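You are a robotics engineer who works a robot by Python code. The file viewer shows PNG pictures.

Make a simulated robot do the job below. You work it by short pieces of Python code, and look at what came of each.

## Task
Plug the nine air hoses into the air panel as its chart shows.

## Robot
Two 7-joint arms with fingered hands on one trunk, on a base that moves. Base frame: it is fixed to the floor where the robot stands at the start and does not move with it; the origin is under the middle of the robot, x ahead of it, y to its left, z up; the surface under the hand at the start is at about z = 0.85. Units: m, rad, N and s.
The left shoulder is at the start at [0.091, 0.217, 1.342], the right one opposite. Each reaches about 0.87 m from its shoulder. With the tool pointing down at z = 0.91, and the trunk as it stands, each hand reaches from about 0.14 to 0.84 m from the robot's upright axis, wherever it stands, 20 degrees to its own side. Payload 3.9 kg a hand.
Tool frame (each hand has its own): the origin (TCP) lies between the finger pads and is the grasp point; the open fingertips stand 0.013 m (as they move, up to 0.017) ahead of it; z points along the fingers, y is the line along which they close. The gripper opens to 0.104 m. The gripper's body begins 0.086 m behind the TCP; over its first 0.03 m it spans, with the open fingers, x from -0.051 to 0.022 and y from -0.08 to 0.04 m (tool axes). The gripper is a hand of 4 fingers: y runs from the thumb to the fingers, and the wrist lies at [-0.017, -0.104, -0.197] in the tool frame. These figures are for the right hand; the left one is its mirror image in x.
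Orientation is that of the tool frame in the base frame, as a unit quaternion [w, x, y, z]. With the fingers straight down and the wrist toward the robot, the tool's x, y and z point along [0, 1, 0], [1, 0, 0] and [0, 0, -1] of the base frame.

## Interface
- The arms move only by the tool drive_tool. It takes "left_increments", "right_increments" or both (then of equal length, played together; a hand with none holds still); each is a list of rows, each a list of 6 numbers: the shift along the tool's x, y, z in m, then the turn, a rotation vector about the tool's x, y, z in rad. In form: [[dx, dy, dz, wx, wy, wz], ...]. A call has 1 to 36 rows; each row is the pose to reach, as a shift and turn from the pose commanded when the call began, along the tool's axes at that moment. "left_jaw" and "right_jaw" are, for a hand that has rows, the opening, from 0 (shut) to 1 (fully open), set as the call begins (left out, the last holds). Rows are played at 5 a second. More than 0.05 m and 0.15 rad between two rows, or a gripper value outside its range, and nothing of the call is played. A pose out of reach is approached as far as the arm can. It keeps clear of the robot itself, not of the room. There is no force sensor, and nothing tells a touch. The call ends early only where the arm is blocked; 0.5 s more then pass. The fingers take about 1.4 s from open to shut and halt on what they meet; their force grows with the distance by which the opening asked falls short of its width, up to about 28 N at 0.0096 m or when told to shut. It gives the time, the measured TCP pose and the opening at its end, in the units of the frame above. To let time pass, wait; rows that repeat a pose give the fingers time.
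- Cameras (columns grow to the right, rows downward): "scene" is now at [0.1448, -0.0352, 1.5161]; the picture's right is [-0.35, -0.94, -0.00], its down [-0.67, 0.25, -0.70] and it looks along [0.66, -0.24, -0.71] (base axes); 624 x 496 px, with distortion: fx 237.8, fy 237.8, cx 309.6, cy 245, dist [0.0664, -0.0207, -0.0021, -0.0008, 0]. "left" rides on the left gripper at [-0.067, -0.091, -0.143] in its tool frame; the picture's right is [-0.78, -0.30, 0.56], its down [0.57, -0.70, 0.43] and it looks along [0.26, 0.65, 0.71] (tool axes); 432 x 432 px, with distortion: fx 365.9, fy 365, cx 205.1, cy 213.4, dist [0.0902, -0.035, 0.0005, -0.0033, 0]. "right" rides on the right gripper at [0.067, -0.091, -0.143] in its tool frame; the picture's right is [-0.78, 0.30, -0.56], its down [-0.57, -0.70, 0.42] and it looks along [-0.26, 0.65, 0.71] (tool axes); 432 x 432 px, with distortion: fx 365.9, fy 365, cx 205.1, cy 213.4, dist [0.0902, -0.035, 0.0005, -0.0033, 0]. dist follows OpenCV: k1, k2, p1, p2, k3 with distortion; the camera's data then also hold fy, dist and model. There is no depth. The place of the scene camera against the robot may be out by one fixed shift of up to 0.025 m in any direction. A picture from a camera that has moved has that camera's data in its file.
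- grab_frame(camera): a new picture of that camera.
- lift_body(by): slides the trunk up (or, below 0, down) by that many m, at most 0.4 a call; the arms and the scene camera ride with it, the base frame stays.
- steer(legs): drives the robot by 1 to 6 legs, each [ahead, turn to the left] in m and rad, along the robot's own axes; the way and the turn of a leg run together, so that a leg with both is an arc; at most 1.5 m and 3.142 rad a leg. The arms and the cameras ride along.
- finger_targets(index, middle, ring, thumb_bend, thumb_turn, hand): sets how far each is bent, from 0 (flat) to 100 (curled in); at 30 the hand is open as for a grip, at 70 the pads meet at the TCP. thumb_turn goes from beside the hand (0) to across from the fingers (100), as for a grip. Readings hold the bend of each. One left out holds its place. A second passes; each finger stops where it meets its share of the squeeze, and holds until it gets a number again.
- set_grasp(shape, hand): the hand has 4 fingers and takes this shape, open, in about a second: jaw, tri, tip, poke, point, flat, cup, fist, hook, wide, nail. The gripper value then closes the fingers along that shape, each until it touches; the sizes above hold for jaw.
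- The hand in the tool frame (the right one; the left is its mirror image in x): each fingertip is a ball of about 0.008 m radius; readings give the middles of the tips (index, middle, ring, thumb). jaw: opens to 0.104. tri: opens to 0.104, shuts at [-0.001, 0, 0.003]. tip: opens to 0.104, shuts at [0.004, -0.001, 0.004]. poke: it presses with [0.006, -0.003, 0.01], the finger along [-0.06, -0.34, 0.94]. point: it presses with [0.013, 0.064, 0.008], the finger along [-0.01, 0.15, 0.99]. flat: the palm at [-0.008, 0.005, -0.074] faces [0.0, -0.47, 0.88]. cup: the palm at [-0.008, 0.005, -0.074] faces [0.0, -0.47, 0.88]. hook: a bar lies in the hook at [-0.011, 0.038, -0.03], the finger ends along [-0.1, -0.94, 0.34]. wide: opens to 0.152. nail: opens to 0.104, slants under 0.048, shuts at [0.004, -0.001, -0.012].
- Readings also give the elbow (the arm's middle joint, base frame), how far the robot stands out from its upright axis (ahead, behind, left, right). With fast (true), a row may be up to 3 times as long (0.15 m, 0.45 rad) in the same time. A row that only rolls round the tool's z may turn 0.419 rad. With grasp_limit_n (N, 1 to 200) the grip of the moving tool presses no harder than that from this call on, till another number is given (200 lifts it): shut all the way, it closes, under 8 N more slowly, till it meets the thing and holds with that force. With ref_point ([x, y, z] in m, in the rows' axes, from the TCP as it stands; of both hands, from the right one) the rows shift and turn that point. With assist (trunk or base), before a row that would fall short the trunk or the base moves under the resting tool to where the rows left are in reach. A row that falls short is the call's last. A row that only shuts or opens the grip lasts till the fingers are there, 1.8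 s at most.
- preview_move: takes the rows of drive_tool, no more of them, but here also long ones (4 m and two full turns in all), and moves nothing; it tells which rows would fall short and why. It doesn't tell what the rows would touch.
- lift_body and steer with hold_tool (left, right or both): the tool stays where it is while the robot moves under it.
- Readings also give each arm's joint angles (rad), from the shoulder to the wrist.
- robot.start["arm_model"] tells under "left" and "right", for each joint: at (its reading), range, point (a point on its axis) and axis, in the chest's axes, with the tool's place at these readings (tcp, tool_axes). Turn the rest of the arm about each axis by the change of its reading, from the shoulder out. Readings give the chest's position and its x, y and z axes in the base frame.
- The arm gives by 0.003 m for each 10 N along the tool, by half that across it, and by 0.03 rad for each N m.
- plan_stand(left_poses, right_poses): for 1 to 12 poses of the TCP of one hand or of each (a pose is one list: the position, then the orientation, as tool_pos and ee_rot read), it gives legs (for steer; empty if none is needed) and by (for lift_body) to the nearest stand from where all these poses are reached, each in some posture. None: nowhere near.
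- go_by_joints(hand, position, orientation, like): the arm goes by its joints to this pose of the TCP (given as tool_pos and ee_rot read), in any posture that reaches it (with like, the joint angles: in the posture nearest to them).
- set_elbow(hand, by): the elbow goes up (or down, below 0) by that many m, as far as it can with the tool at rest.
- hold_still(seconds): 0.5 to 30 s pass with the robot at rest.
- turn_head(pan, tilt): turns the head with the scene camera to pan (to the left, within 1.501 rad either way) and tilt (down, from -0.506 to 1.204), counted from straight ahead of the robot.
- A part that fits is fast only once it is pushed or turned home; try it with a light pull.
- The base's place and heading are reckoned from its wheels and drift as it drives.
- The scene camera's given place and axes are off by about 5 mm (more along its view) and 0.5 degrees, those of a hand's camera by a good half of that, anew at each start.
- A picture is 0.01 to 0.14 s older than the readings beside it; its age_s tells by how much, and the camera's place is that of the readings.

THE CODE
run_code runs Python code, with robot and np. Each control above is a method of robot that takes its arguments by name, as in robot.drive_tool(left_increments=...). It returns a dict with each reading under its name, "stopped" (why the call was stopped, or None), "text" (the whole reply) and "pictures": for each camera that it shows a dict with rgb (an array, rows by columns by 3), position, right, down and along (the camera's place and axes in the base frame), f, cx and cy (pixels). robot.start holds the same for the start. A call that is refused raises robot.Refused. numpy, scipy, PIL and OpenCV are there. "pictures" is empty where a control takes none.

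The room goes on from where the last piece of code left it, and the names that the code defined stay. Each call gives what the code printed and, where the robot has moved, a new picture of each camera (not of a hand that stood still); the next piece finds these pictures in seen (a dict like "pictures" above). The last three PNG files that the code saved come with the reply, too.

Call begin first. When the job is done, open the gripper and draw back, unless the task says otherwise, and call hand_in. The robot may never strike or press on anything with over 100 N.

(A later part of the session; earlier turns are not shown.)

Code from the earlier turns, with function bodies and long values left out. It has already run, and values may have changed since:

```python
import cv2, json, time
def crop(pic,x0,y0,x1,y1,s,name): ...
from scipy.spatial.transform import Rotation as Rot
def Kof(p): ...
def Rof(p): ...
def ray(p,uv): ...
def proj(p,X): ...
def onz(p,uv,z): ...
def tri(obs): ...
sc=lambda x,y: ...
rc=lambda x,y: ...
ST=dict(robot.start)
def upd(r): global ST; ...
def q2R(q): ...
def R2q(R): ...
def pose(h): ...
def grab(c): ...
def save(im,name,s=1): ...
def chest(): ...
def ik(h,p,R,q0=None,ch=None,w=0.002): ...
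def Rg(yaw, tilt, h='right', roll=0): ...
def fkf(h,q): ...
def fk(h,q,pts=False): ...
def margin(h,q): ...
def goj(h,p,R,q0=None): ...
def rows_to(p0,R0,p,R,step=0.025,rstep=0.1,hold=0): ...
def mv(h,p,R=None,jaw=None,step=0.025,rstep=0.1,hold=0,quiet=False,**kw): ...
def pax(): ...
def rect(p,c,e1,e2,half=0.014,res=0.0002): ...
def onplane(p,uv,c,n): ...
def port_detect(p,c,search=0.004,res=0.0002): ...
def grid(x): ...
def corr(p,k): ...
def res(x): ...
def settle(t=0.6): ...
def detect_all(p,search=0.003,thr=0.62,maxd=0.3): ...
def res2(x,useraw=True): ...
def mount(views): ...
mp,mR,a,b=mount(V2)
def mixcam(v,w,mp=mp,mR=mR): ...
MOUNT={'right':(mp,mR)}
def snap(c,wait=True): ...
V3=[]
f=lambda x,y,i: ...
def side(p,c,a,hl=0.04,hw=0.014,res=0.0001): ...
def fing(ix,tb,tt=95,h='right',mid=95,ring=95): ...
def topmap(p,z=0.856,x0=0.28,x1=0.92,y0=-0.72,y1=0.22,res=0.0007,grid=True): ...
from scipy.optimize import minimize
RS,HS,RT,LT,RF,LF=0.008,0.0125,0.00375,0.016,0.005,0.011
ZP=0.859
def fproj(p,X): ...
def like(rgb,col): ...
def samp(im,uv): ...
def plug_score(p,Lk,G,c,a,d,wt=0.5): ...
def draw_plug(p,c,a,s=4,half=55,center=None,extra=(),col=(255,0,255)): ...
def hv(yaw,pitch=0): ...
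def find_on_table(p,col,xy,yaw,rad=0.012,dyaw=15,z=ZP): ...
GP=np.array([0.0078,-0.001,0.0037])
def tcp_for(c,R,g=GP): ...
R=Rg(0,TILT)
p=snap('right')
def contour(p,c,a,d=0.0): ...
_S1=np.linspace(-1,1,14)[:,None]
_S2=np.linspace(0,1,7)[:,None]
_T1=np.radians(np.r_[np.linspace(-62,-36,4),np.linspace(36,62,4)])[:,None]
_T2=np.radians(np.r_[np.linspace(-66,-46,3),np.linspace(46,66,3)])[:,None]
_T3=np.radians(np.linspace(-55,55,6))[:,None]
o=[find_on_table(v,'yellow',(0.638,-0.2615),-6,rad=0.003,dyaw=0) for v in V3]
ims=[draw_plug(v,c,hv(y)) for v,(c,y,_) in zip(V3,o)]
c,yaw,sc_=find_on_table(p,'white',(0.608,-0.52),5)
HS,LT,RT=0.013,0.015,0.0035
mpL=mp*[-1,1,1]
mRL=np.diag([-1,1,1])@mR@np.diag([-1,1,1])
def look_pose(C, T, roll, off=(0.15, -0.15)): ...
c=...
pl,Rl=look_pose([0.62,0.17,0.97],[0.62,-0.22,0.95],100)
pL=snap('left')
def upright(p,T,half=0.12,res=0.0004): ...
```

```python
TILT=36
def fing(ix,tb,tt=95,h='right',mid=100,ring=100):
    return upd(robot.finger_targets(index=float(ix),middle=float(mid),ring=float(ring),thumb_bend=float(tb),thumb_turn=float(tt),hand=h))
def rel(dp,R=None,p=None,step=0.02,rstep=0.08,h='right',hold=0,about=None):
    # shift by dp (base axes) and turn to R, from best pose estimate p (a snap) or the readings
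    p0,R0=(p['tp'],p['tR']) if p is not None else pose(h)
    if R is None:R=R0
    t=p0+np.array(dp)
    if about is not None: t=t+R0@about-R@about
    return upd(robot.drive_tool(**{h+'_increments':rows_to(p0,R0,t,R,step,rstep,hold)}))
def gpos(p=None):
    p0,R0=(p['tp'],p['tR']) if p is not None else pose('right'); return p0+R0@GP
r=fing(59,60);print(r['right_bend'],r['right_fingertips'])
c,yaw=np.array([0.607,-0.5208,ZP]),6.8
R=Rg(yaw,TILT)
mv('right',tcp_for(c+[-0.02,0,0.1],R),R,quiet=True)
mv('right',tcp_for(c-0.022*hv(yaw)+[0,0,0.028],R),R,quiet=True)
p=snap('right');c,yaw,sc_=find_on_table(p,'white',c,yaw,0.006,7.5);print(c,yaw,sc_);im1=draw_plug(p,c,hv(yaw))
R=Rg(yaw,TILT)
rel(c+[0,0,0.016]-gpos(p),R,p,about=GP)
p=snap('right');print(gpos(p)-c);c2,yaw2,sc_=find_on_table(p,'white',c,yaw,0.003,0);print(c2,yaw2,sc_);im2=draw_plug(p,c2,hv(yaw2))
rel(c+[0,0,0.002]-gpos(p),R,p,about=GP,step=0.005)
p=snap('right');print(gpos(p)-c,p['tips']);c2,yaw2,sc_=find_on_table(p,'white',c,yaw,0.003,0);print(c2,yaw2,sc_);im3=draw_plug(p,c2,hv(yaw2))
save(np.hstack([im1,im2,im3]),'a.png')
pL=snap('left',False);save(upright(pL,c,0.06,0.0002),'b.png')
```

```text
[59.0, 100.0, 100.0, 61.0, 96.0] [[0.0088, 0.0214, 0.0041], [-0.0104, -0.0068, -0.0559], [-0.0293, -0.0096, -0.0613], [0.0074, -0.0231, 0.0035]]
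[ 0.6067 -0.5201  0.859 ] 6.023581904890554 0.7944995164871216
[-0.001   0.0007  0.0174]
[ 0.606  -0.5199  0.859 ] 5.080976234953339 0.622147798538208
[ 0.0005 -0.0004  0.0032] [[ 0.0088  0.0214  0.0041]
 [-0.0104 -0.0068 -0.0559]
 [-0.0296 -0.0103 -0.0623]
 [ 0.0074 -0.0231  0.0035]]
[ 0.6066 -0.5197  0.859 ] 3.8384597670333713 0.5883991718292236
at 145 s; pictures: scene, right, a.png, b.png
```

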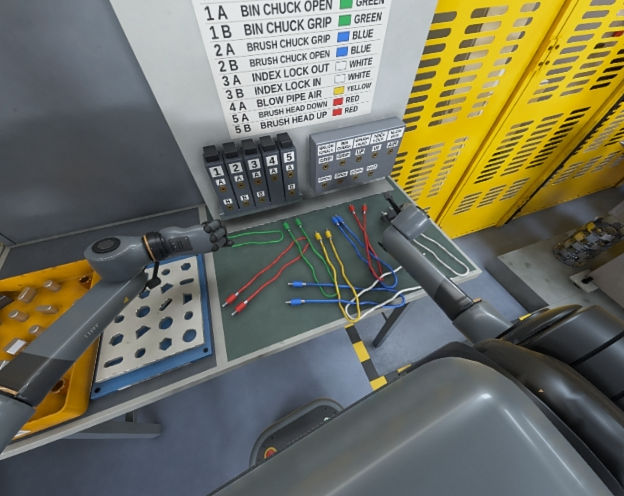

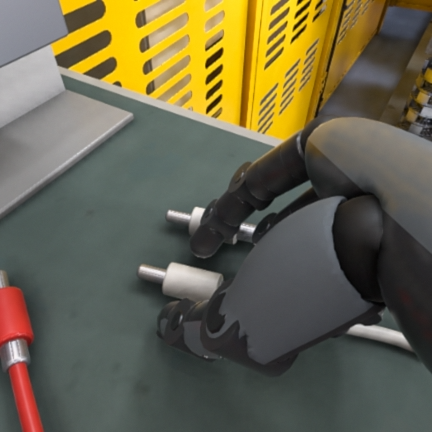

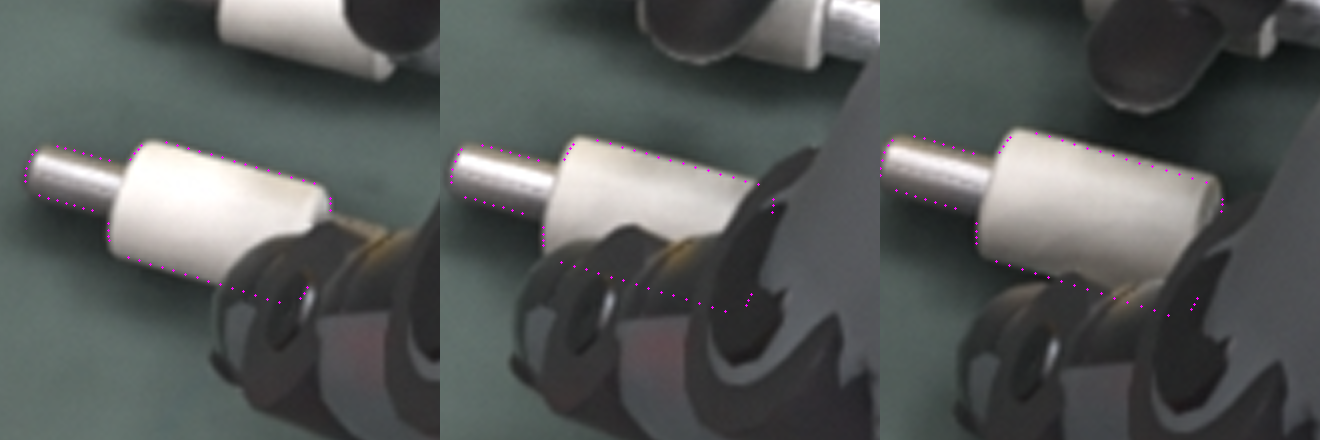

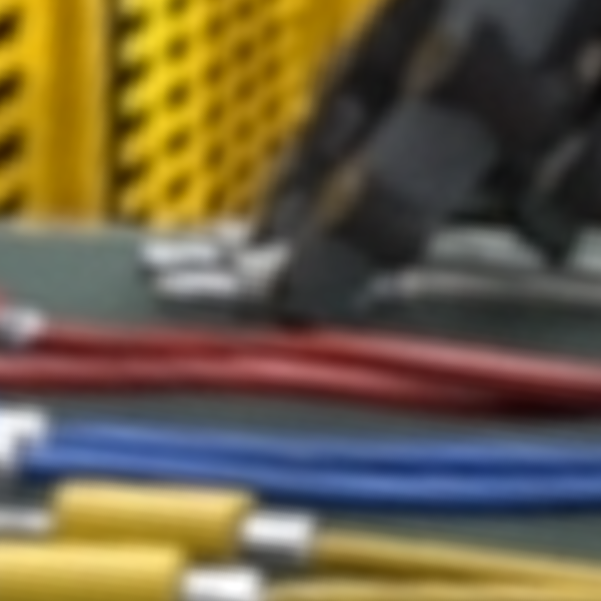

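```python
for i in range(5):
    rel([0,0,-0.001])
    p=snap('right');c2,yaw2,sc_=find_on_table(p,'white',c,yaw,0.0,0)
    print(i,gpos(p)-c,proj(p,c2),p['tips'][[0,3]].ravel(),ST['right_bend'])
```

```text
0 [ 0.0004 -0.0004  0.003 ] [192.4543 285.0702] [ 0.0088  0.0214  0.0041  0.0056 -0.023   0.003 ] [59.0, 100.0, 100.0, 60.0, 97.0]
1 [0.0013 0.0003 0.0037] [195.769  283.8268] [ 0.0086  0.0225  0.0046  0.0044 -0.0238  0.0027] [58.0, 100.0, 100.0, 59.0, 97.0]
2 [0.0013 0.0004 0.0034] [195.6169 284.1804] [ 0.0096  0.0228  0.0035  0.005  -0.0233  0.0028] [59.0, 100.0, 100.0, 59.0, 97.0]
3 [0.0014 0.0009 0.0037] [196.1733 283.8488] [ 0.0096  0.0228  0.0035  0.0051 -0.0222  0.0028] [59.0, 100.0, 100.0, 59.0, 98.0]
4 [0.0002 0.0007 0.0029] [193.8546 282.8007] [ 0.0096  0.0228  0.0035  0.0059 -0.0236  0.0029] [59.0, 100.0, 100.0, 58.0, 97.0]
at 151 s; pictures: scene
```

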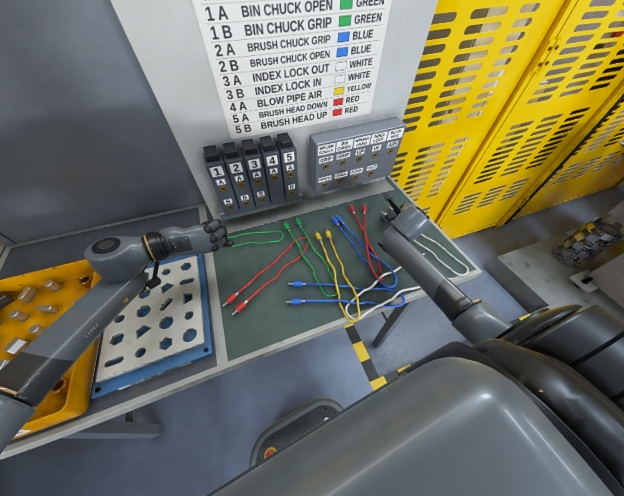

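```python
rel([0,0,0.0055])
p=snap('right');print(gpos(p)-c,p['tips'][[0,3]].ravel())
r=fing(63,63);print(r['right_bend'],r['right_fingertips'],r['right_gripper_width'])
p1=snap('right')
r=fing(72,72);print(r['right_bend'],r['right_fingertips'],r['right_gripper_width'])
p2=snap('right')
rel([0,0,0.03],step=0.008)
p3=snap('right');print(ST['right_bend'],ST['right_fingertips'],ST['right_gripper_width'])
def zoom(p,u=(195,280),half=65,s=4):
    u0=np.array(u).astype(int)-half
    M=np.array([[s,0,-(u0[0]-.5)*s-.5],[0,s,-(u0[1]-.5)*s-.5]],float)
    return cv2.warpAffine(p['rgb'],M,(2*half*s,2*half*s),flags=cv2.INTER_CUBIC)
save(np.hstack([zoom(q) for q in(p1,p2,p3)]),'a.png')
pL=snap('left',False);save(upright(pL,gpos(),0.06,0.0002),'b.png')
```

```text
[-0.0014 -0.0006  0.0028] [ 0.0096  0.0228  0.0035  0.0093 -0.0247  0.004 ]
[63.0, 100.0, 100.0, 61.0, 96.0] [[0.0079, 0.0158, 0.0039], [-0.0104, -0.0068, -0.0559], [-0.0296, -0.0103, -0.0623], [0.0068, -0.0225, 0.004]] 0.0237
[62.0, 100.0, 100.0, 70.0, 99.0] [[0.0085, 0.0161, 0.0057], [-0.0104, -0.0068, -0.0559], [-0.0296, -0.0103, -0.0623], [0.0062, -0.0081, 0.0047]] 0.0098
[71.0, 100.0, 100.0, 71.0, 98.0] [[0.007, 0.006, 0.0022], [-0.0104, -0.0068, -0.0559], [-0.0296, -0.0103, -0.0623], [0.0069, -0.0078, 0.0033]] 0.0002
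at 158 s; pictures: scene, right, a.png, b.png
```

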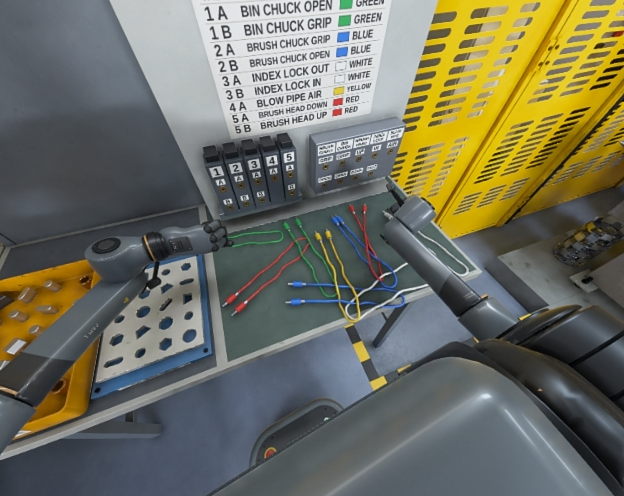

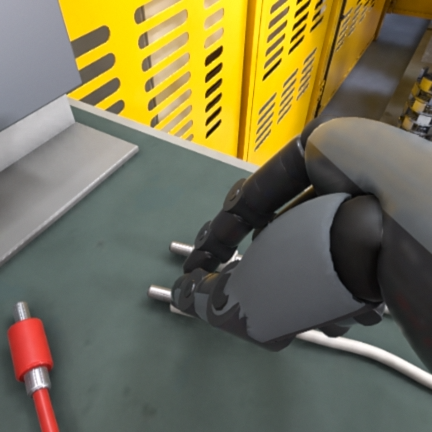

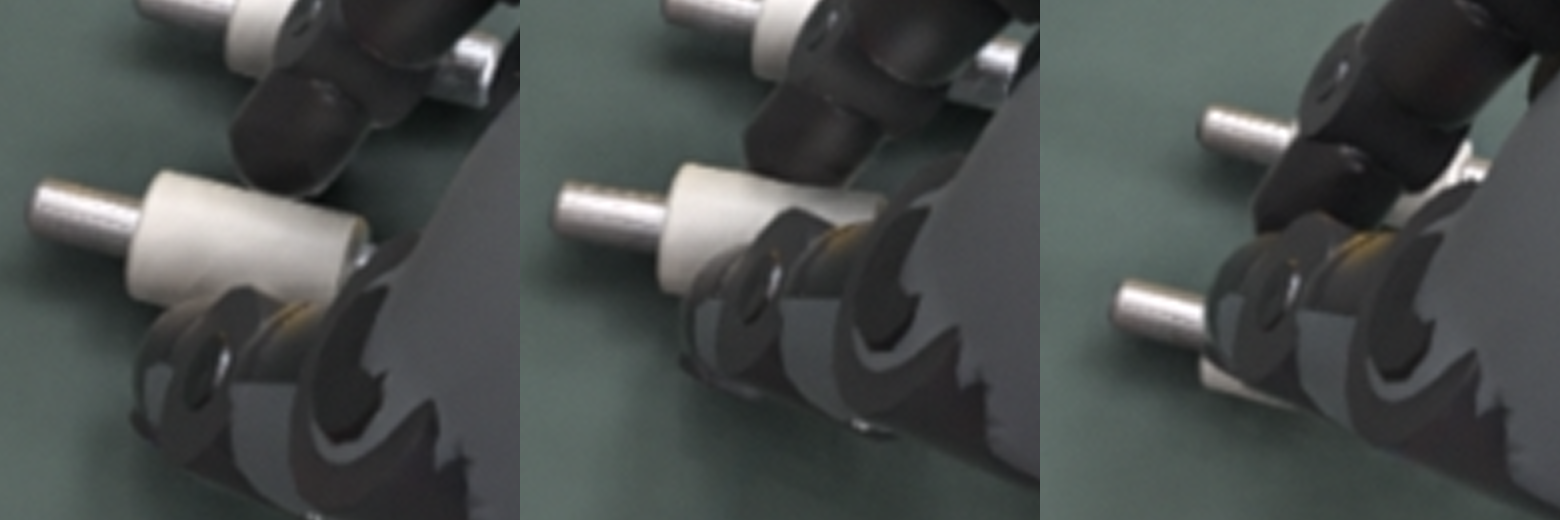

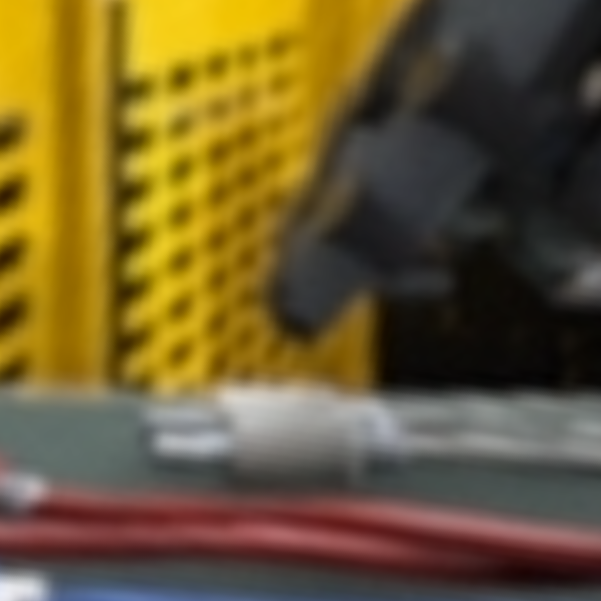

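```python
print(gpos(p1)-c,gpos(p2)-c)
r=fing(63,63)
mv('right',gpos()+[0,0,0.08],quiet=True)
R=Rg(90,0)
mv('right',[0.58,-0.25,1.0],Rg(45,20),quiet=True)
mv('right',[0.61,-0.08,0.955],R,quiet=True)
print(ST['right_joint angles'])
def handview():
    pL=snap('left');p0,R0=pose('right')
    T=p0+R0@np.array([0.008,0,-0.015])
    im=rect(pL,T,R0[:,1],R0[:,2],0.05,0.0002).copy()
    for t in np.array(ST['right_fingertips'])[[0,3]]:
        cv2.circle(im,(int(250+t[1]/0.0002),int(250+(t[2]+0.015)/0.0002)),40,(255,0,255),1)
    print(ST['right_bend'],np.array(ST['right_fingertips'])[[0,3]].ravel())
    return np.clip((im/255.)**0.6*255,0,255).astype(np.uint8)
ims=[handview()]
upd(robot.set_grasp(shape='tip',hand='right'));upd(robot.drive_tool(right_increments=[[0]*6]*3,right_jaw=0.16));ims.append(handview())
upd(robot.set_grasp(shape='nail',hand='right'));upd(robot.drive_tool(right_increments=[[0]*6]*3,right_jaw=0.16));ims.append(handview())
save(np.hstack(ims),'a.png')
```

```text
[-0.0007 -0.0008  0.0026] [-0.0006  0.0007  0.0055]
[0.469, 0.726, -0.813, 2.101, 0.3, -1.443, 1.047]
[64.0, 100.0, 100.0, 62.0, 97.0] [ 0.0077  0.0162  0.0044  0.0059 -0.0191  0.0036]
[64.0, 93.0, 95.0, 64.0, 100.0] [ 0.0074  0.0151  0.0038 -0.0001 -0.0172  0.0038]
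[73.0, 93.0, 95.0, 50.0, 100.0] [ 0.0089  0.0147 -0.011   0.0004 -0.0174 -0.0137]
at 174 s; pictures: scene, right, a.png
```

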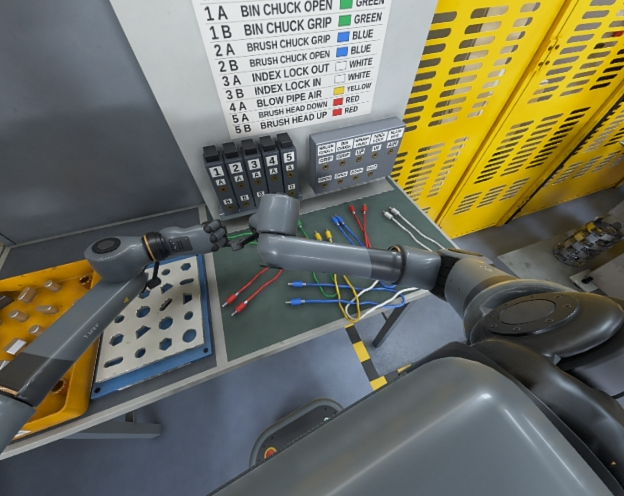

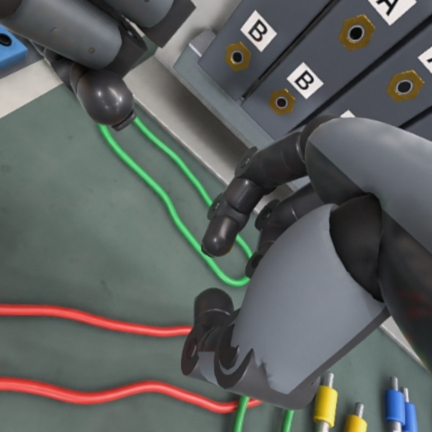

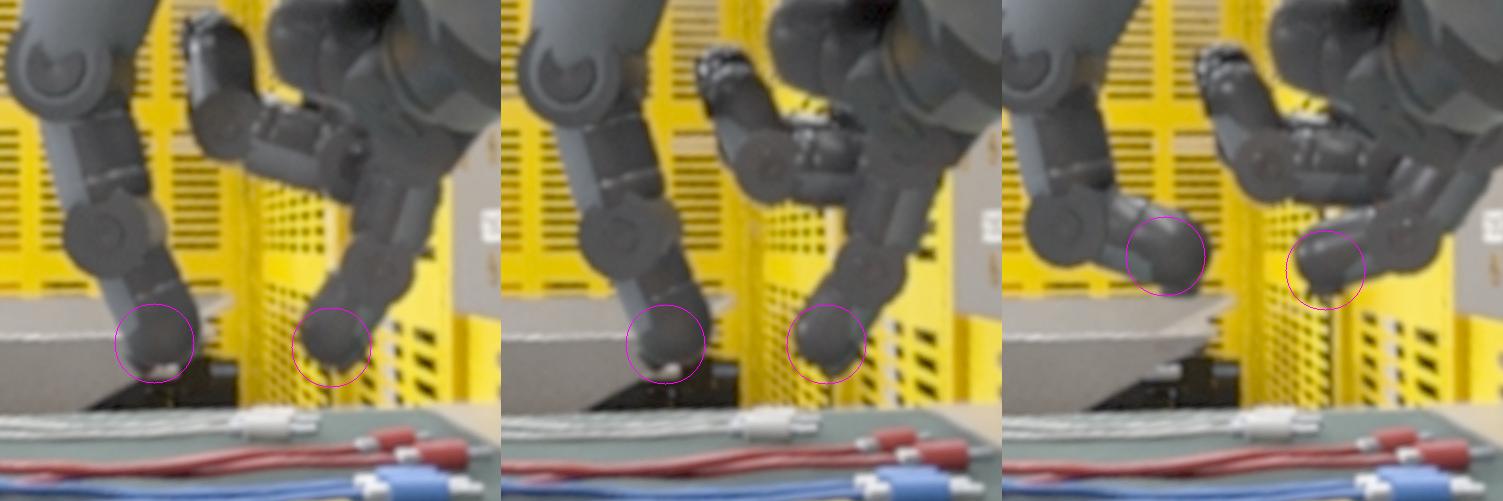

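```python
r=fing(58,59)
mv('right',[0.58,-0.12,1.0],Rg(75,15),quiet=True)
c,yaw=np.array([0.513,-0.125,ZP]),60
R=Rg(yaw,TILT)
mv('right',tcp_for(c-0.03*hv(yaw)+[0,0,0.04],R),R,quiet=True)
print(ST['right_joint angles'],ST['right_elbow'])
pl,Rl=look_pose([0.66,0.135,0.925],c+[0,0,0.01],100)
mv('left',pl,Rl);print(pl,ST['left_joint angles'],ST['left_elbow'])
p=snap('right');c,yaw,sc_=find_on_table(p,'blue',c,yaw,0.012,15);print(c,yaw,sc_);im1=draw_plug(p,c,hv(yaw))
R=Rg(yaw,TILT)
rel(c+[0,0,0.02]-gpos(p),R,p,about=GP)
p=snap('right')
rel(c+[0,0,0.005]-gpos(p),R,p,about=GP,step=0.005)
p=snap('right');print(gpos(p)-c)
def gam(im,g=0.6): return np.clip((im/255.)**g*255,0,255).astype(np.uint8)
pL=snap('left',False);save(np.hstack([im1,draw_plug(p,c,hv(yaw)),gam(upright(pL,c,0.0438,0.0002))[:440,:440].repeat(1,0)]) if 0 else np.hstack([im1,draw_plug(p,c,hv(yaw)),cv2.resize(gam(upright(pL,c,0.044,0.0002)),(440,440))]),'a.png')
```

```text
[-0.478, 0.716, -0.45, 2.335, -0.108, -0.794, 1.524] [0.0194, -0.3486, 1.0533]
[ 0.6241 -0.0433  0.9282] [0.848, 0.475, -1.079, 0.911, -0.714, 1.307, 0.119] [0.4024, 0.3279, 1.1033]
[ 0.514  -0.1232  0.859 ] 60.83918577184704 0.9578507542610168
[ 0.0002 -0.0011  0.0057]
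at 184 s; pictures: scene, right, left, a.png
```

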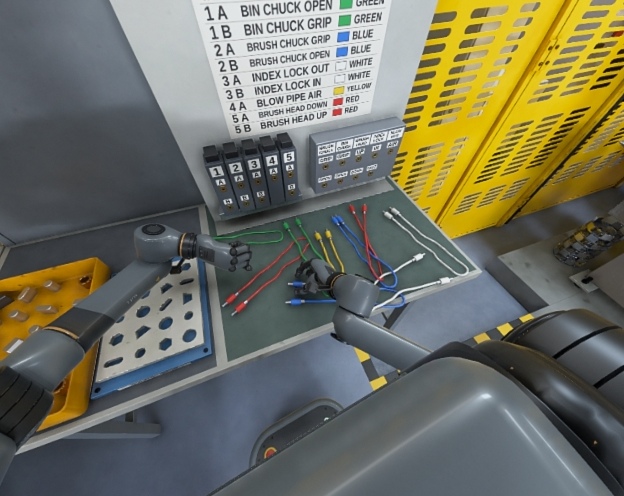

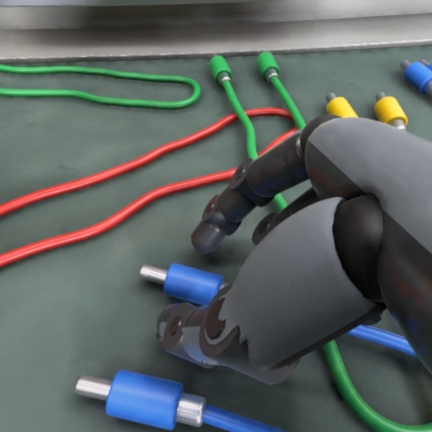

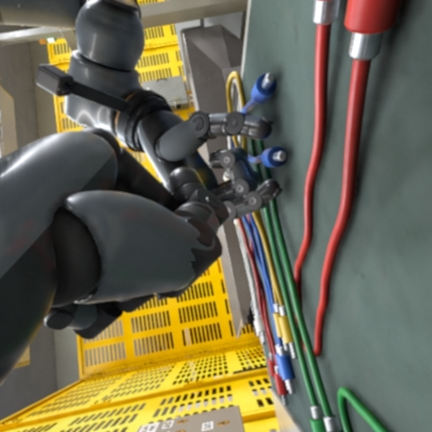

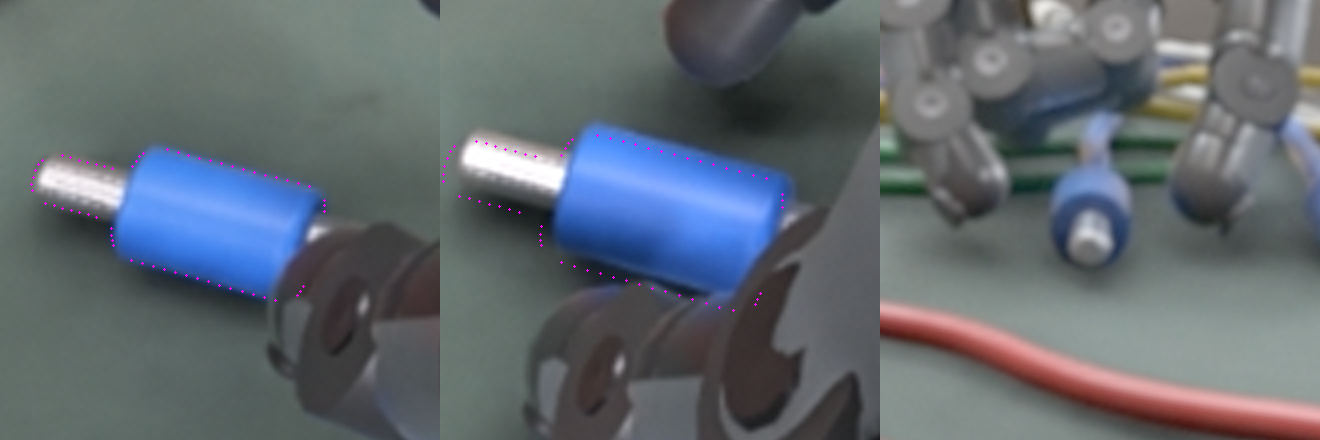

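```python
c,yaw,sc_=find_on_table(p,'blue',c,yaw,0.003,0);print(c,yaw)
def front(T=None):
    pL=snap('left',False);return cv2.resize(gam(upright(pL,c if T is None else T,0.035,0.0002)),(350,350))
rel(c+[0,0,0.0]-gpos(p),None,p,step=0.003)
p=snap('right');print(gpos(p)-c,p['tips'][[0,3]].ravel());ims=[front()];im2=[cv2.resize(zoom(p),(350,350))]
for b in(62,64,65.5):
    r=fing(b,b+.5);p=snap('right');print(b,r['right_bend'],r['right_gripper_width'],gpos(p)-c,p['tips'][[0,3]].ravel());ims.append(front());im2.append(cv2.resize(zoom(p),(350,350)))
rel([0,0,0.012],step=0.004)
p=snap('right');print(ST['right_bend'],ST['right_gripper_width'],gpos(p)-c,p['tips'][[0,3]].ravel());ims.append(front());im2.append(cv2.resize(zoom(p),(350,350)))
save(np.vstack([np.hstack(ims),np.hstack(im2)]),'a.png')
```

```text
[ 0.5151 -0.1246  0.859 ] 59.77534839852664
[0.     0.0017 0.0021] [ 0.0088  0.0243  0.0035  0.0063 -0.0232  0.0026]
62 [62.0, 100.0, 100.0, 62.0, 97.0] 0.0256 [-0.0013  0.0018  0.0039] [ 0.0083  0.0179  0.0041  0.0064 -0.0225  0.0043]
64 [68.0, 100.0, 100.0, 58.0, 98.0] 0.016 [ 0.0016 -0.0013  0.0034] [ 0.0077  0.0153  0.0043  0.0062 -0.0264  0.0045]
65.5 [65.0, 100.0, 100.0, 65.0, 97.0] 0.021 [-0.001   0.001   0.0026] [ 0.0074  0.0138  0.004   0.0066 -0.0217  0.0041]
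[65.0, 100.0, 100.0, 68.0, 97.0] 0.0141 [0.0006 0.0002 0.0113] [ 0.0074  0.0138  0.004   0.0064 -0.0145  0.0041]
at 192 s; pictures: scene, right, a.png
```

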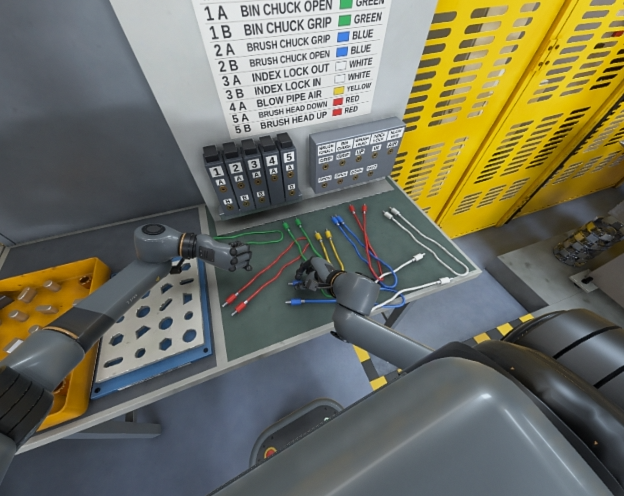

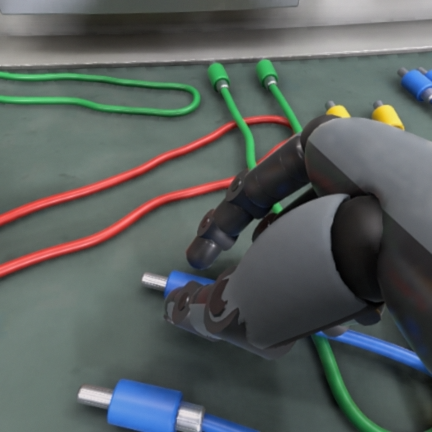

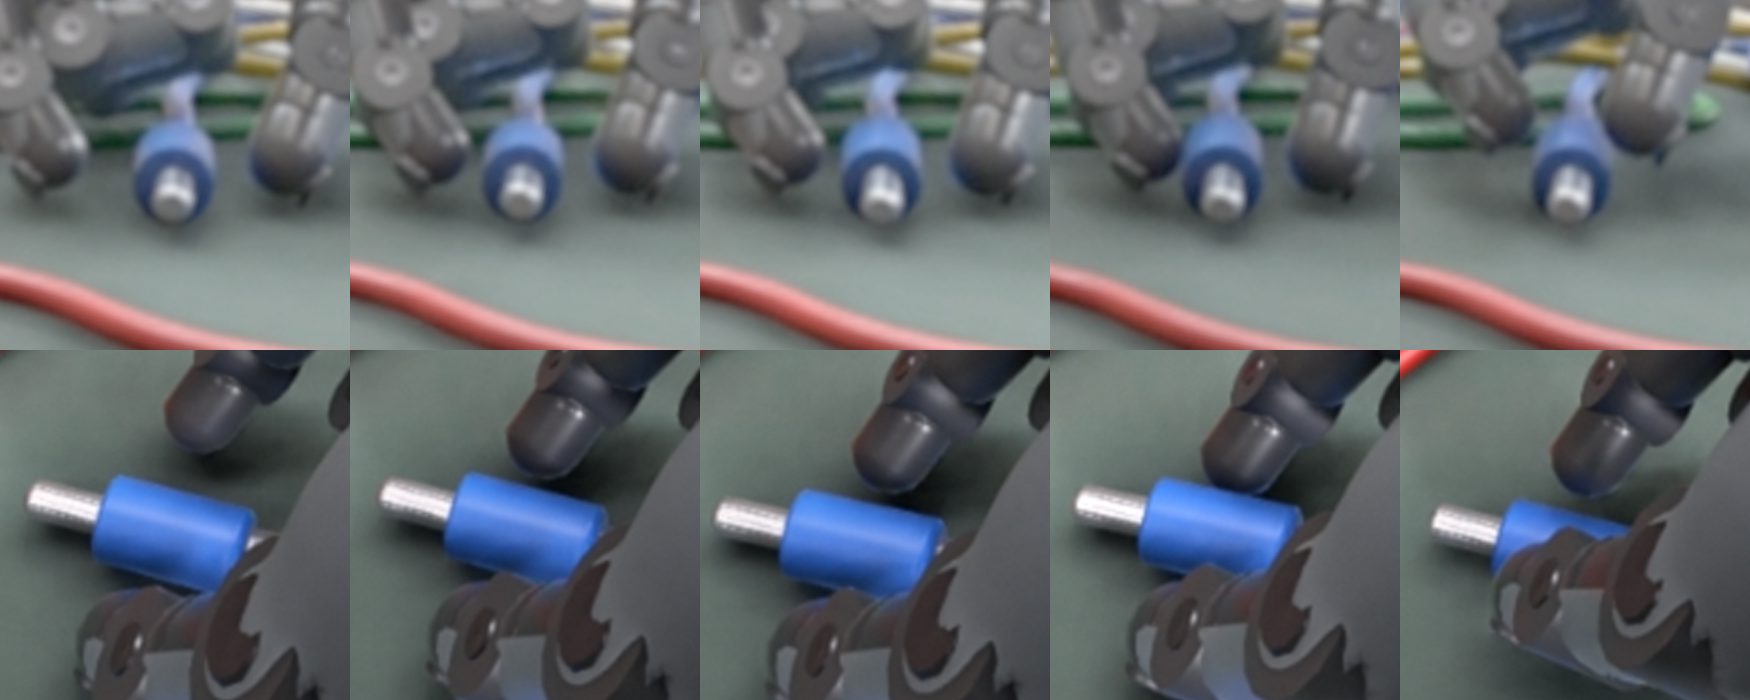

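```python
r=fing(61.5,62);print(r['right_fingertips'],r['right_gripper_width'])
upd(robot.drive_tool(right_increments=[[0]*6],grasp_limit_n=10))
print(ST['right_shape'])
R=Rg(yaw,TILT,roll=3)
p=snap('right');rel(c+[0,0,0.014]-gpos(p),R,p,about=GP)
p=snap('right');c,yaw_,sc_=find_on_table(p,'blue',c,yaw,0.003,0);print(c,yaw_,sc_)
rel(c+[0,0,0.0025]-gpos(p),None,p,step=0.003)
p=snap('right');print(gpos(p)-c,p['tips'][[0,3]].ravel());ims=[front()];im2=[cv2.resize(zoom(p),(350,350))]
def rec(tag):
    global p
    p=snap('right');print(tag,ST['right_bend'],ST['right_gripper_width'],gpos(p)-c,p['tips'][[0,3]].ravel());ims.append(front());im2.append(cv2.resize(zoom(p),(350,350)))
r=fing(68,68);rec('closed')
rel([0,0,0.006],step=0.003);rec('lift')
rel([0,0,0.006],step=0.003);rec('lift')
save(np.vstack([np.hstack(ims),np.hstack(im2)]),'a.png')
```

```text
[[0.0081, 0.0183, 0.0044], [-0.0112, -0.0071, -0.0559], [-0.0301, -0.0099, -0.0612], [0.006, -0.0207, 0.003]] 0.0247
fingers
[ 0.5156 -0.1244  0.859 ] 60.36333539537271 0.6634058356285095
[-0.0009 -0.0017  0.0031] [ 0.0081  0.0183  0.0044  0.006  -0.0207  0.003 ]
closed [61.0, 100.0, 100.0, 68.0, 98.0] 0.0131 [-0.0005 -0.0013  0.0037] [ 0.0075  0.0172  0.0061  0.006  -0.0104  0.0027]
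lift [61.0, 100.0, 100.0, 68.0, 98.0] 0.0132 [-0.0008 -0.0008  0.0089] [ 0.0075  0.0172  0.0061  0.006  -0.0104  0.0027]
lift [61.0, 100.0, 100.0, 68.0, 98.0] 0.0131 [-0.0006 -0.0009  0.0146] [ 0.0075  0.0172  0.0061  0.006  -0.0104  0.0027]
at 203 s; pictures: scene, right, a.png
```

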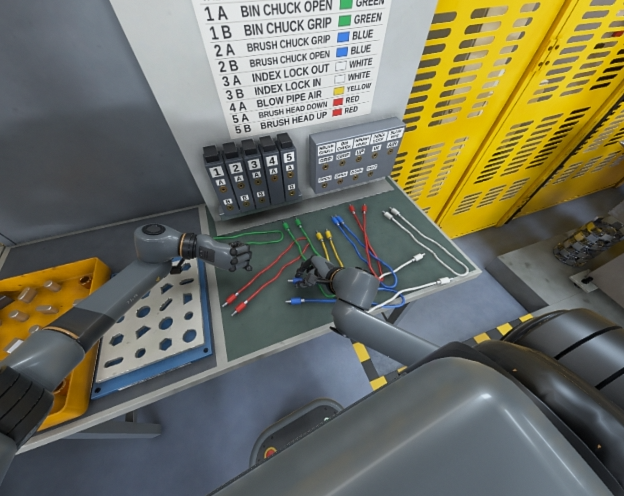

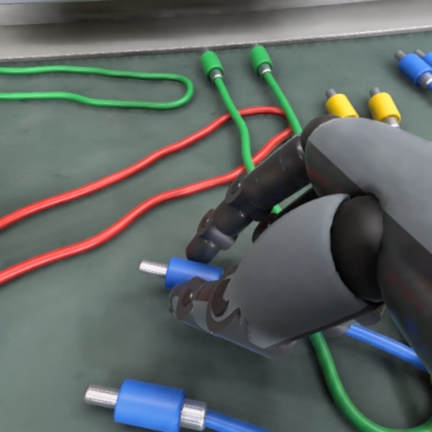

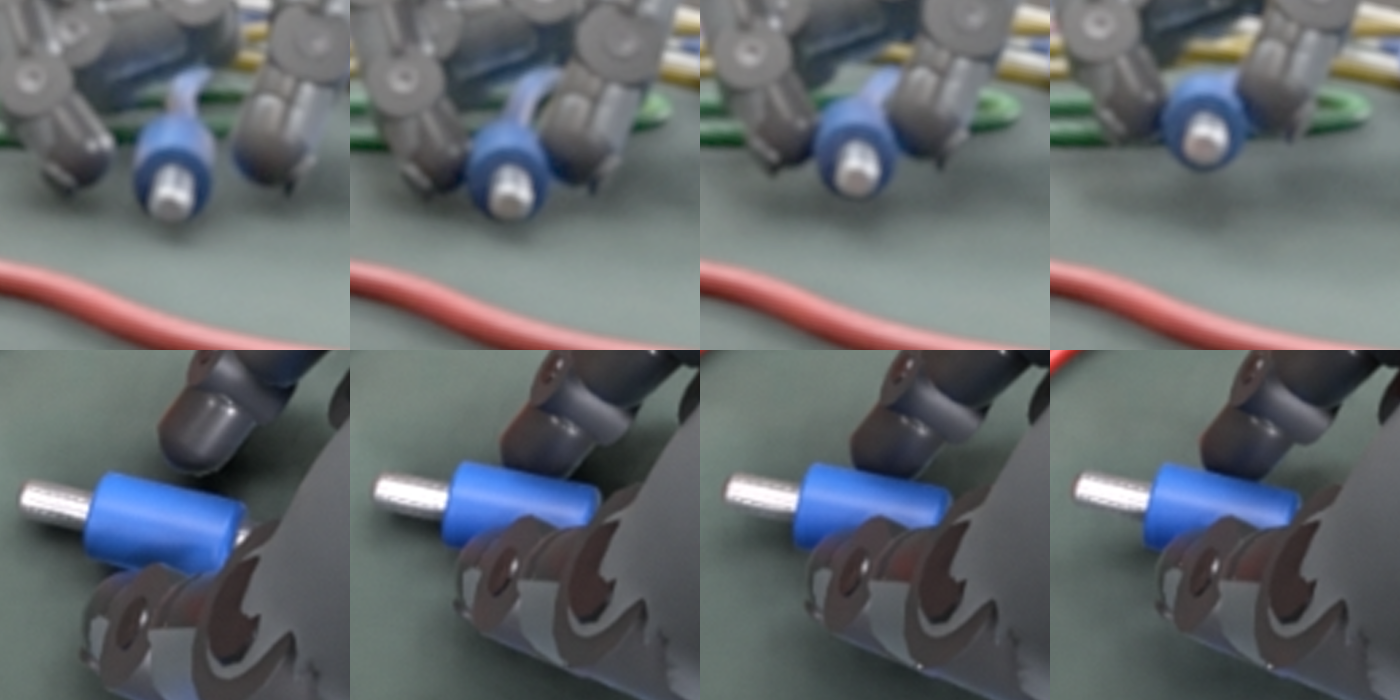

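```python
def fit_plug(views,col,c0,a0,prior=None,wt=0.5,ds=(0.0015,0.0008)):
    D=[]
    for p in views:
        p['_R']=Rof(p);D.append((p,like(p['rgb'],col),cv2.GaussianBlur(p['rgb'].astype(np.float32).mean(2),(0,0),0.6)))
    e1=np.cross(a0,[0,0,1.]);e1/=np.linalg.norm(e1);e2=np.cross(e1,a0)
    def un(t):
        a=a0+e1*t[3]*0.04+e2*t[4]*0.04;return c0+0.001*(t[0]*a0+t[1]*e1+t[2]*e2),a/np.linalg.norm(a)
    def cost(t,d):
        c,a=un(t);v=-sum(plug_score(p,L,G,c,a,d,wt) for p,L,G in D)
        return v+(prior(c,a) if prior else 0)
    best=None
    for x in [np.zeros(5),[0,0,2,0,0],[0,0,-2,0,0],[2,0,0,0,2],[-2,0,0,0,-2],[0,0,0,0,4],[0,0,0,0,-4]]:
        x=np.array(x,float)
        for d in ds:
            o=minimize(cost,x,args=(d,),method='Nelder-Mead',options=dict(initial_simplex=np.r_[[x],x+1.0*np.eye(5)],xatol=.03,fatol=2e-4));x=o.x
        if best is None or o.fun<best.fun:best=o
    return un(best.x)+(-best.fun,)
A0=np.array([np.cos(np.radians(TILT)),0,np.sin(np.radians(TILT))])
def inhand(p,col,ct=None,at=None):
    tips=p['tips'];ti,th=tips[0],tips[3];n=(ti-th)/np.linalg.norm(ti-th);m=(ti+th)/2+n*0.0005
    tp,tR=p['tp'],p['tR']
    ct=m+[0,0,0.002] if ct is None else ct; at=A0 if at is None else at
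    def prior(c,a):
        cl=tR.T@(c-tp);al=tR.T@a
        return 0.02*((((cl-m)-((cl-m)@al)*al)@n/0.0007)**2+0.5*(al@n/0.08)**2)
    c,a,sc_=fit_plug([p],col,tp+tR@ct,tR@at,prior)
    return tR.T@(c-tp),tR.T@a,sc_
def ang(a): return np.round(np.degrees([np.arctan2(a[1],a[0]),np.arcsin(a[2])]),1)
ims=[]
for k in range(3):
    if k: rel([0,0,0.025],step=0.008)
    p=snap('right');t0=time.time();ct,at,sc_=inhand(p,'blue');print(ct,at,ang(p['tR']@at),round(sc_,2),p['tips'][[0,3]].ravel(),time.time()-t0)
    cw,aw=p['tp']+p['tR']@ct,p['tR']@at
    pL=snap('left',False)
    ims.append(np.vstack([draw_plug(p,cw,aw,half=50,center=(180,275)),draw_plug(pL,cw,aw,s=8,half=25)]))
save(np.hstack(ims),'a.png')
```

```text
[0.0056 0.0036 0.0087] [ 0.8397 -0.0501  0.5408] [62.3  3.5] 0.78 [ 0.0075  0.0172  0.0061  0.006  -0.0104  0.0027] 3.3255770206451416
[ 0.0063  0.004  -0.028 ] [-0.1215 -0.086   0.9889] [ 75.4 -59.8] 0.21 [ 0.0083  0.0137  0.0051  0.0058 -0.013   0.0025] 4.259509325027466
[ 0.0096  0.001  -0.0002] [ 0.791  -0.1237  0.5992] [66.8 -0.6] 0.12 [ 0.0083  0.0137  0.0051  0.0058 -0.013   0.0025] 3.382747173309326
at 207 s; pictures: scene, right, a.png
```

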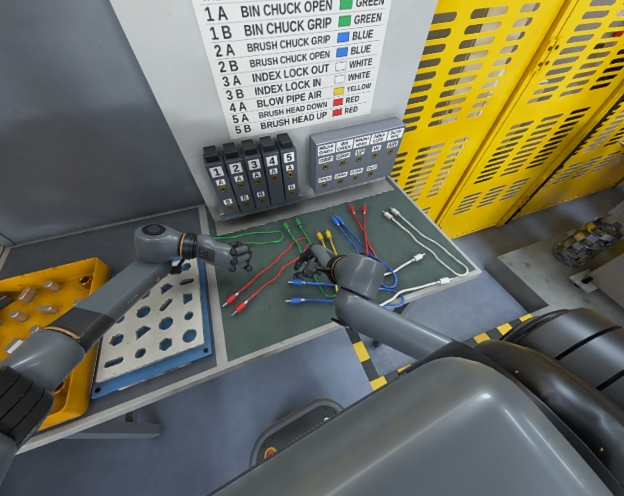

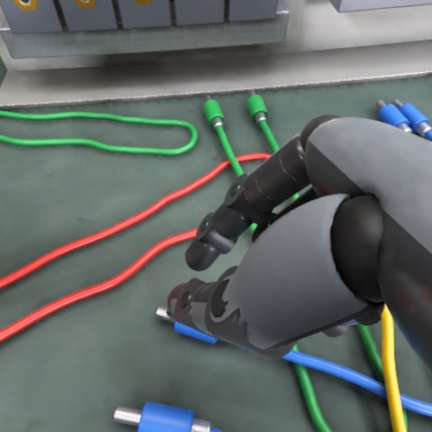

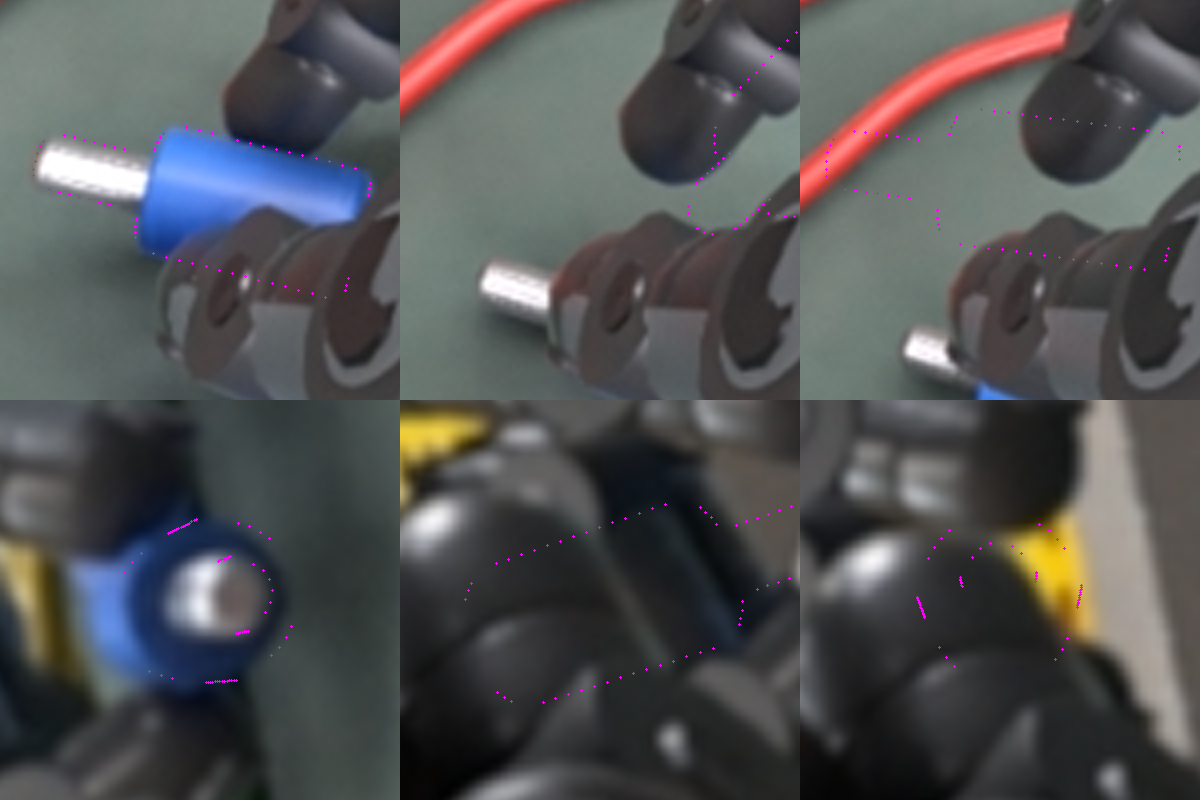

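```python
def Rpinch(yaw,tilt,n,roll=0):
    # tool orientation with the tips' line n (tool axes) level and across a plug heading yaw; returns R and plug axis in tool
    n=np.array(n,float);n/=np.linalg.norm(n);t=np.radians(tilt)
    a=np.array([np.cos(t),0,np.sin(t)]);a-=n*(a@n);a/=np.linalg.norm(a)
    aw=hv(yaw);nw=np.cross(aw,[0,0,1.])
    R=np.array([aw,nw,np.cross(aw,nw)]).T@np.array([a,n,np.cross(a,n)])
    return Rot.from_rotvec(aw*np.radians(roll)).as_matrix()@R,a
def jaw(j,lim=None,n=3):
    k={} if lim is None else {'grasp_limit_n':lim}
    return upd(robot.drive_tool(right_increments=[[0]*6]*n,right_jaw=float(j),**k))
upd(robot.set_grasp(shape='nail',hand='right'));r=jaw(0.26);print(r['right_fingertips'])
GP=np.array([0.0045,-0.001,-0.0122]);NL=[0.0085,0.031,0.0008]
R,A0=Rpinch(yaw,8,NL)
p=snap('right');rel(c-0.025*hv(yaw)+[0,0,0.035]-gpos(p),R,p,about=GP)
p=snap('right');c,yaw,sc_=find_on_table(p,'blue',c,yaw,0.009,7.5);print(c,yaw,sc_)
R,A0=Rpinch(yaw,8,NL)
rel(c+[0,0,0.014]-gpos(p),R,p,about=GP)
p=snap('right');c,yaw_,sc_=find_on_table(p,'blue',c,yaw,0.003,0);print(c,yaw_,sc_)
rel(c+[0,0,0.003]-gpos(p),None,p,step=0.004)
ims=[];im2=[];rec('down')
rel([0,0,-0.002]);rec('down')
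rel([0,0,-0.002]);rec('down')
save(np.vstack([np.hstack(ims),np.hstack(im2)]),'a.png')
```

```text
[[0.0088, 0.0201, -0.0117], [-0.0108, -0.0025, -0.0452], [-0.0304, -0.0078, -0.0538], [0.0011, -0.0232, -0.0134]]
[ 0.5194 -0.1262  0.859 ] 58.57429772096248 1.0862975120544434
[ 0.5197 -0.1264  0.859 ] 58.00334861728703 0.7825780510902405
down [71.0, 93.0, 95.0, 50.0, 100.0] 0.0279 [0.0009 0.0003 0.0024] [ 0.0088  0.0201 -0.0117  0.0011 -0.0232 -0.0134]
down [71.0, 93.0, 95.0, 50.0, 100.0] 0.0279 [ 0.0011 -0.0001  0.0022] [ 0.0088  0.0201 -0.0117  0.0011 -0.0232 -0.0134]
down [71.0, 93.0, 95.0, 50.0, 100.0] 0.0279 [0.0002 0.     0.0002] [ 0.0088  0.0201 -0.0117  0.0011 -0.0232 -0.0134]
at 219 s; pictures: scene, right, a.png
```

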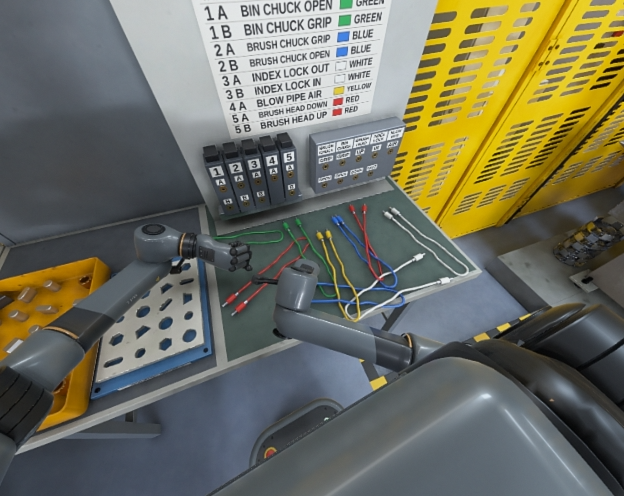

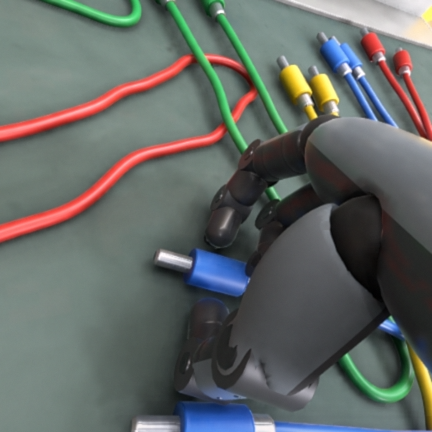

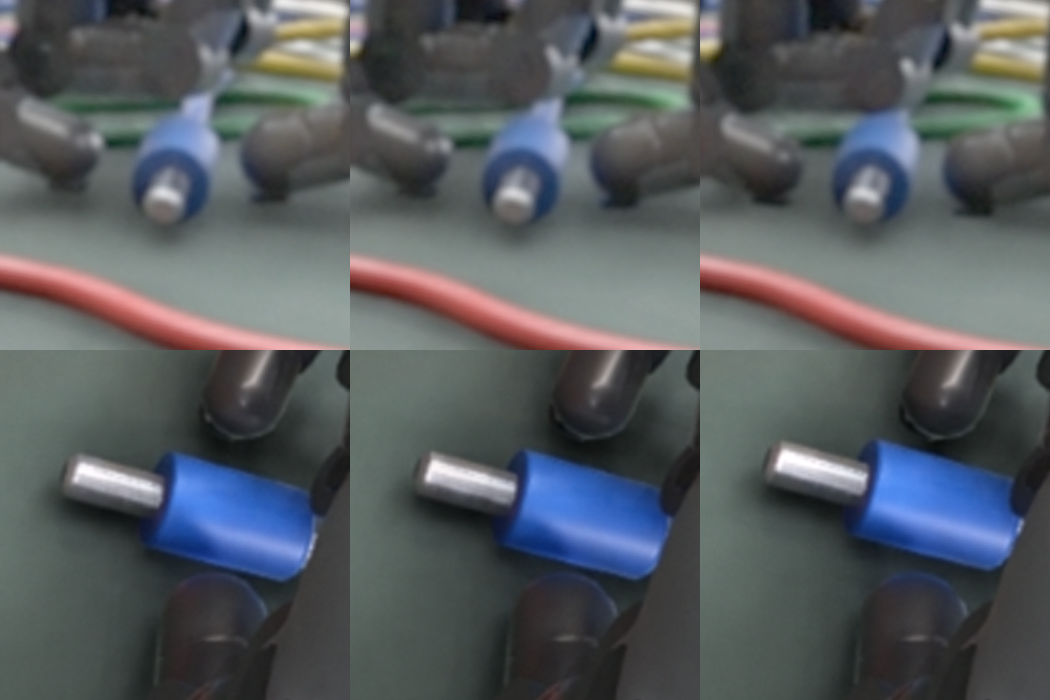

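```python
ims=[];im2=[]
rel([0,0,-0.0015]);rec('down')
jaw(0,5);rec('shut')
rel([0,0,0.012],step=0.004);rec('lift')
settle(5);rec('wait')
jaw(0,15);rec('15N')
save(np.vstack([np.hstack(ims),np.hstack(im2)]),'a.png')
```

```text
down [71.0, 93.0, 95.0, 50.0, 100.0] 0.0279 [-0.0004  0.0006 -0.0008] [ 0.0088  0.0201 -0.0117  0.0003 -0.0214 -0.0127]
shut [75.0, 98.0, 100.0, 50.0, 100.0] 0.0105 [-0.0005  0.0004 -0.0009] [ 0.0087  0.0098 -0.0125 -0.0002 -0.0167 -0.0142]
lift [74.0, 97.0, 99.0, 50.0, 100.0] 0.0102 [-0.0006 -0.0001  0.0104] [ 0.0087  0.0098 -0.0125 -0.0003 -0.0175 -0.0128]
wait [74.0, 97.0, 99.0, 50.0, 100.0] 0.0102 [-0.0006 -0.0001  0.0103] [ 0.0087  0.0098 -0.0125 -0.0003 -0.0175 -0.0128]
15N [75.0, 100.0, 100.0, 50.0, 100.0] 0.0094 [-0.0006 -0.0001  0.0103] [ 0.0085  0.0083 -0.0126 -0.0001 -0.017  -0.0127]
at 231 s; pictures: scene, right, a.png
```

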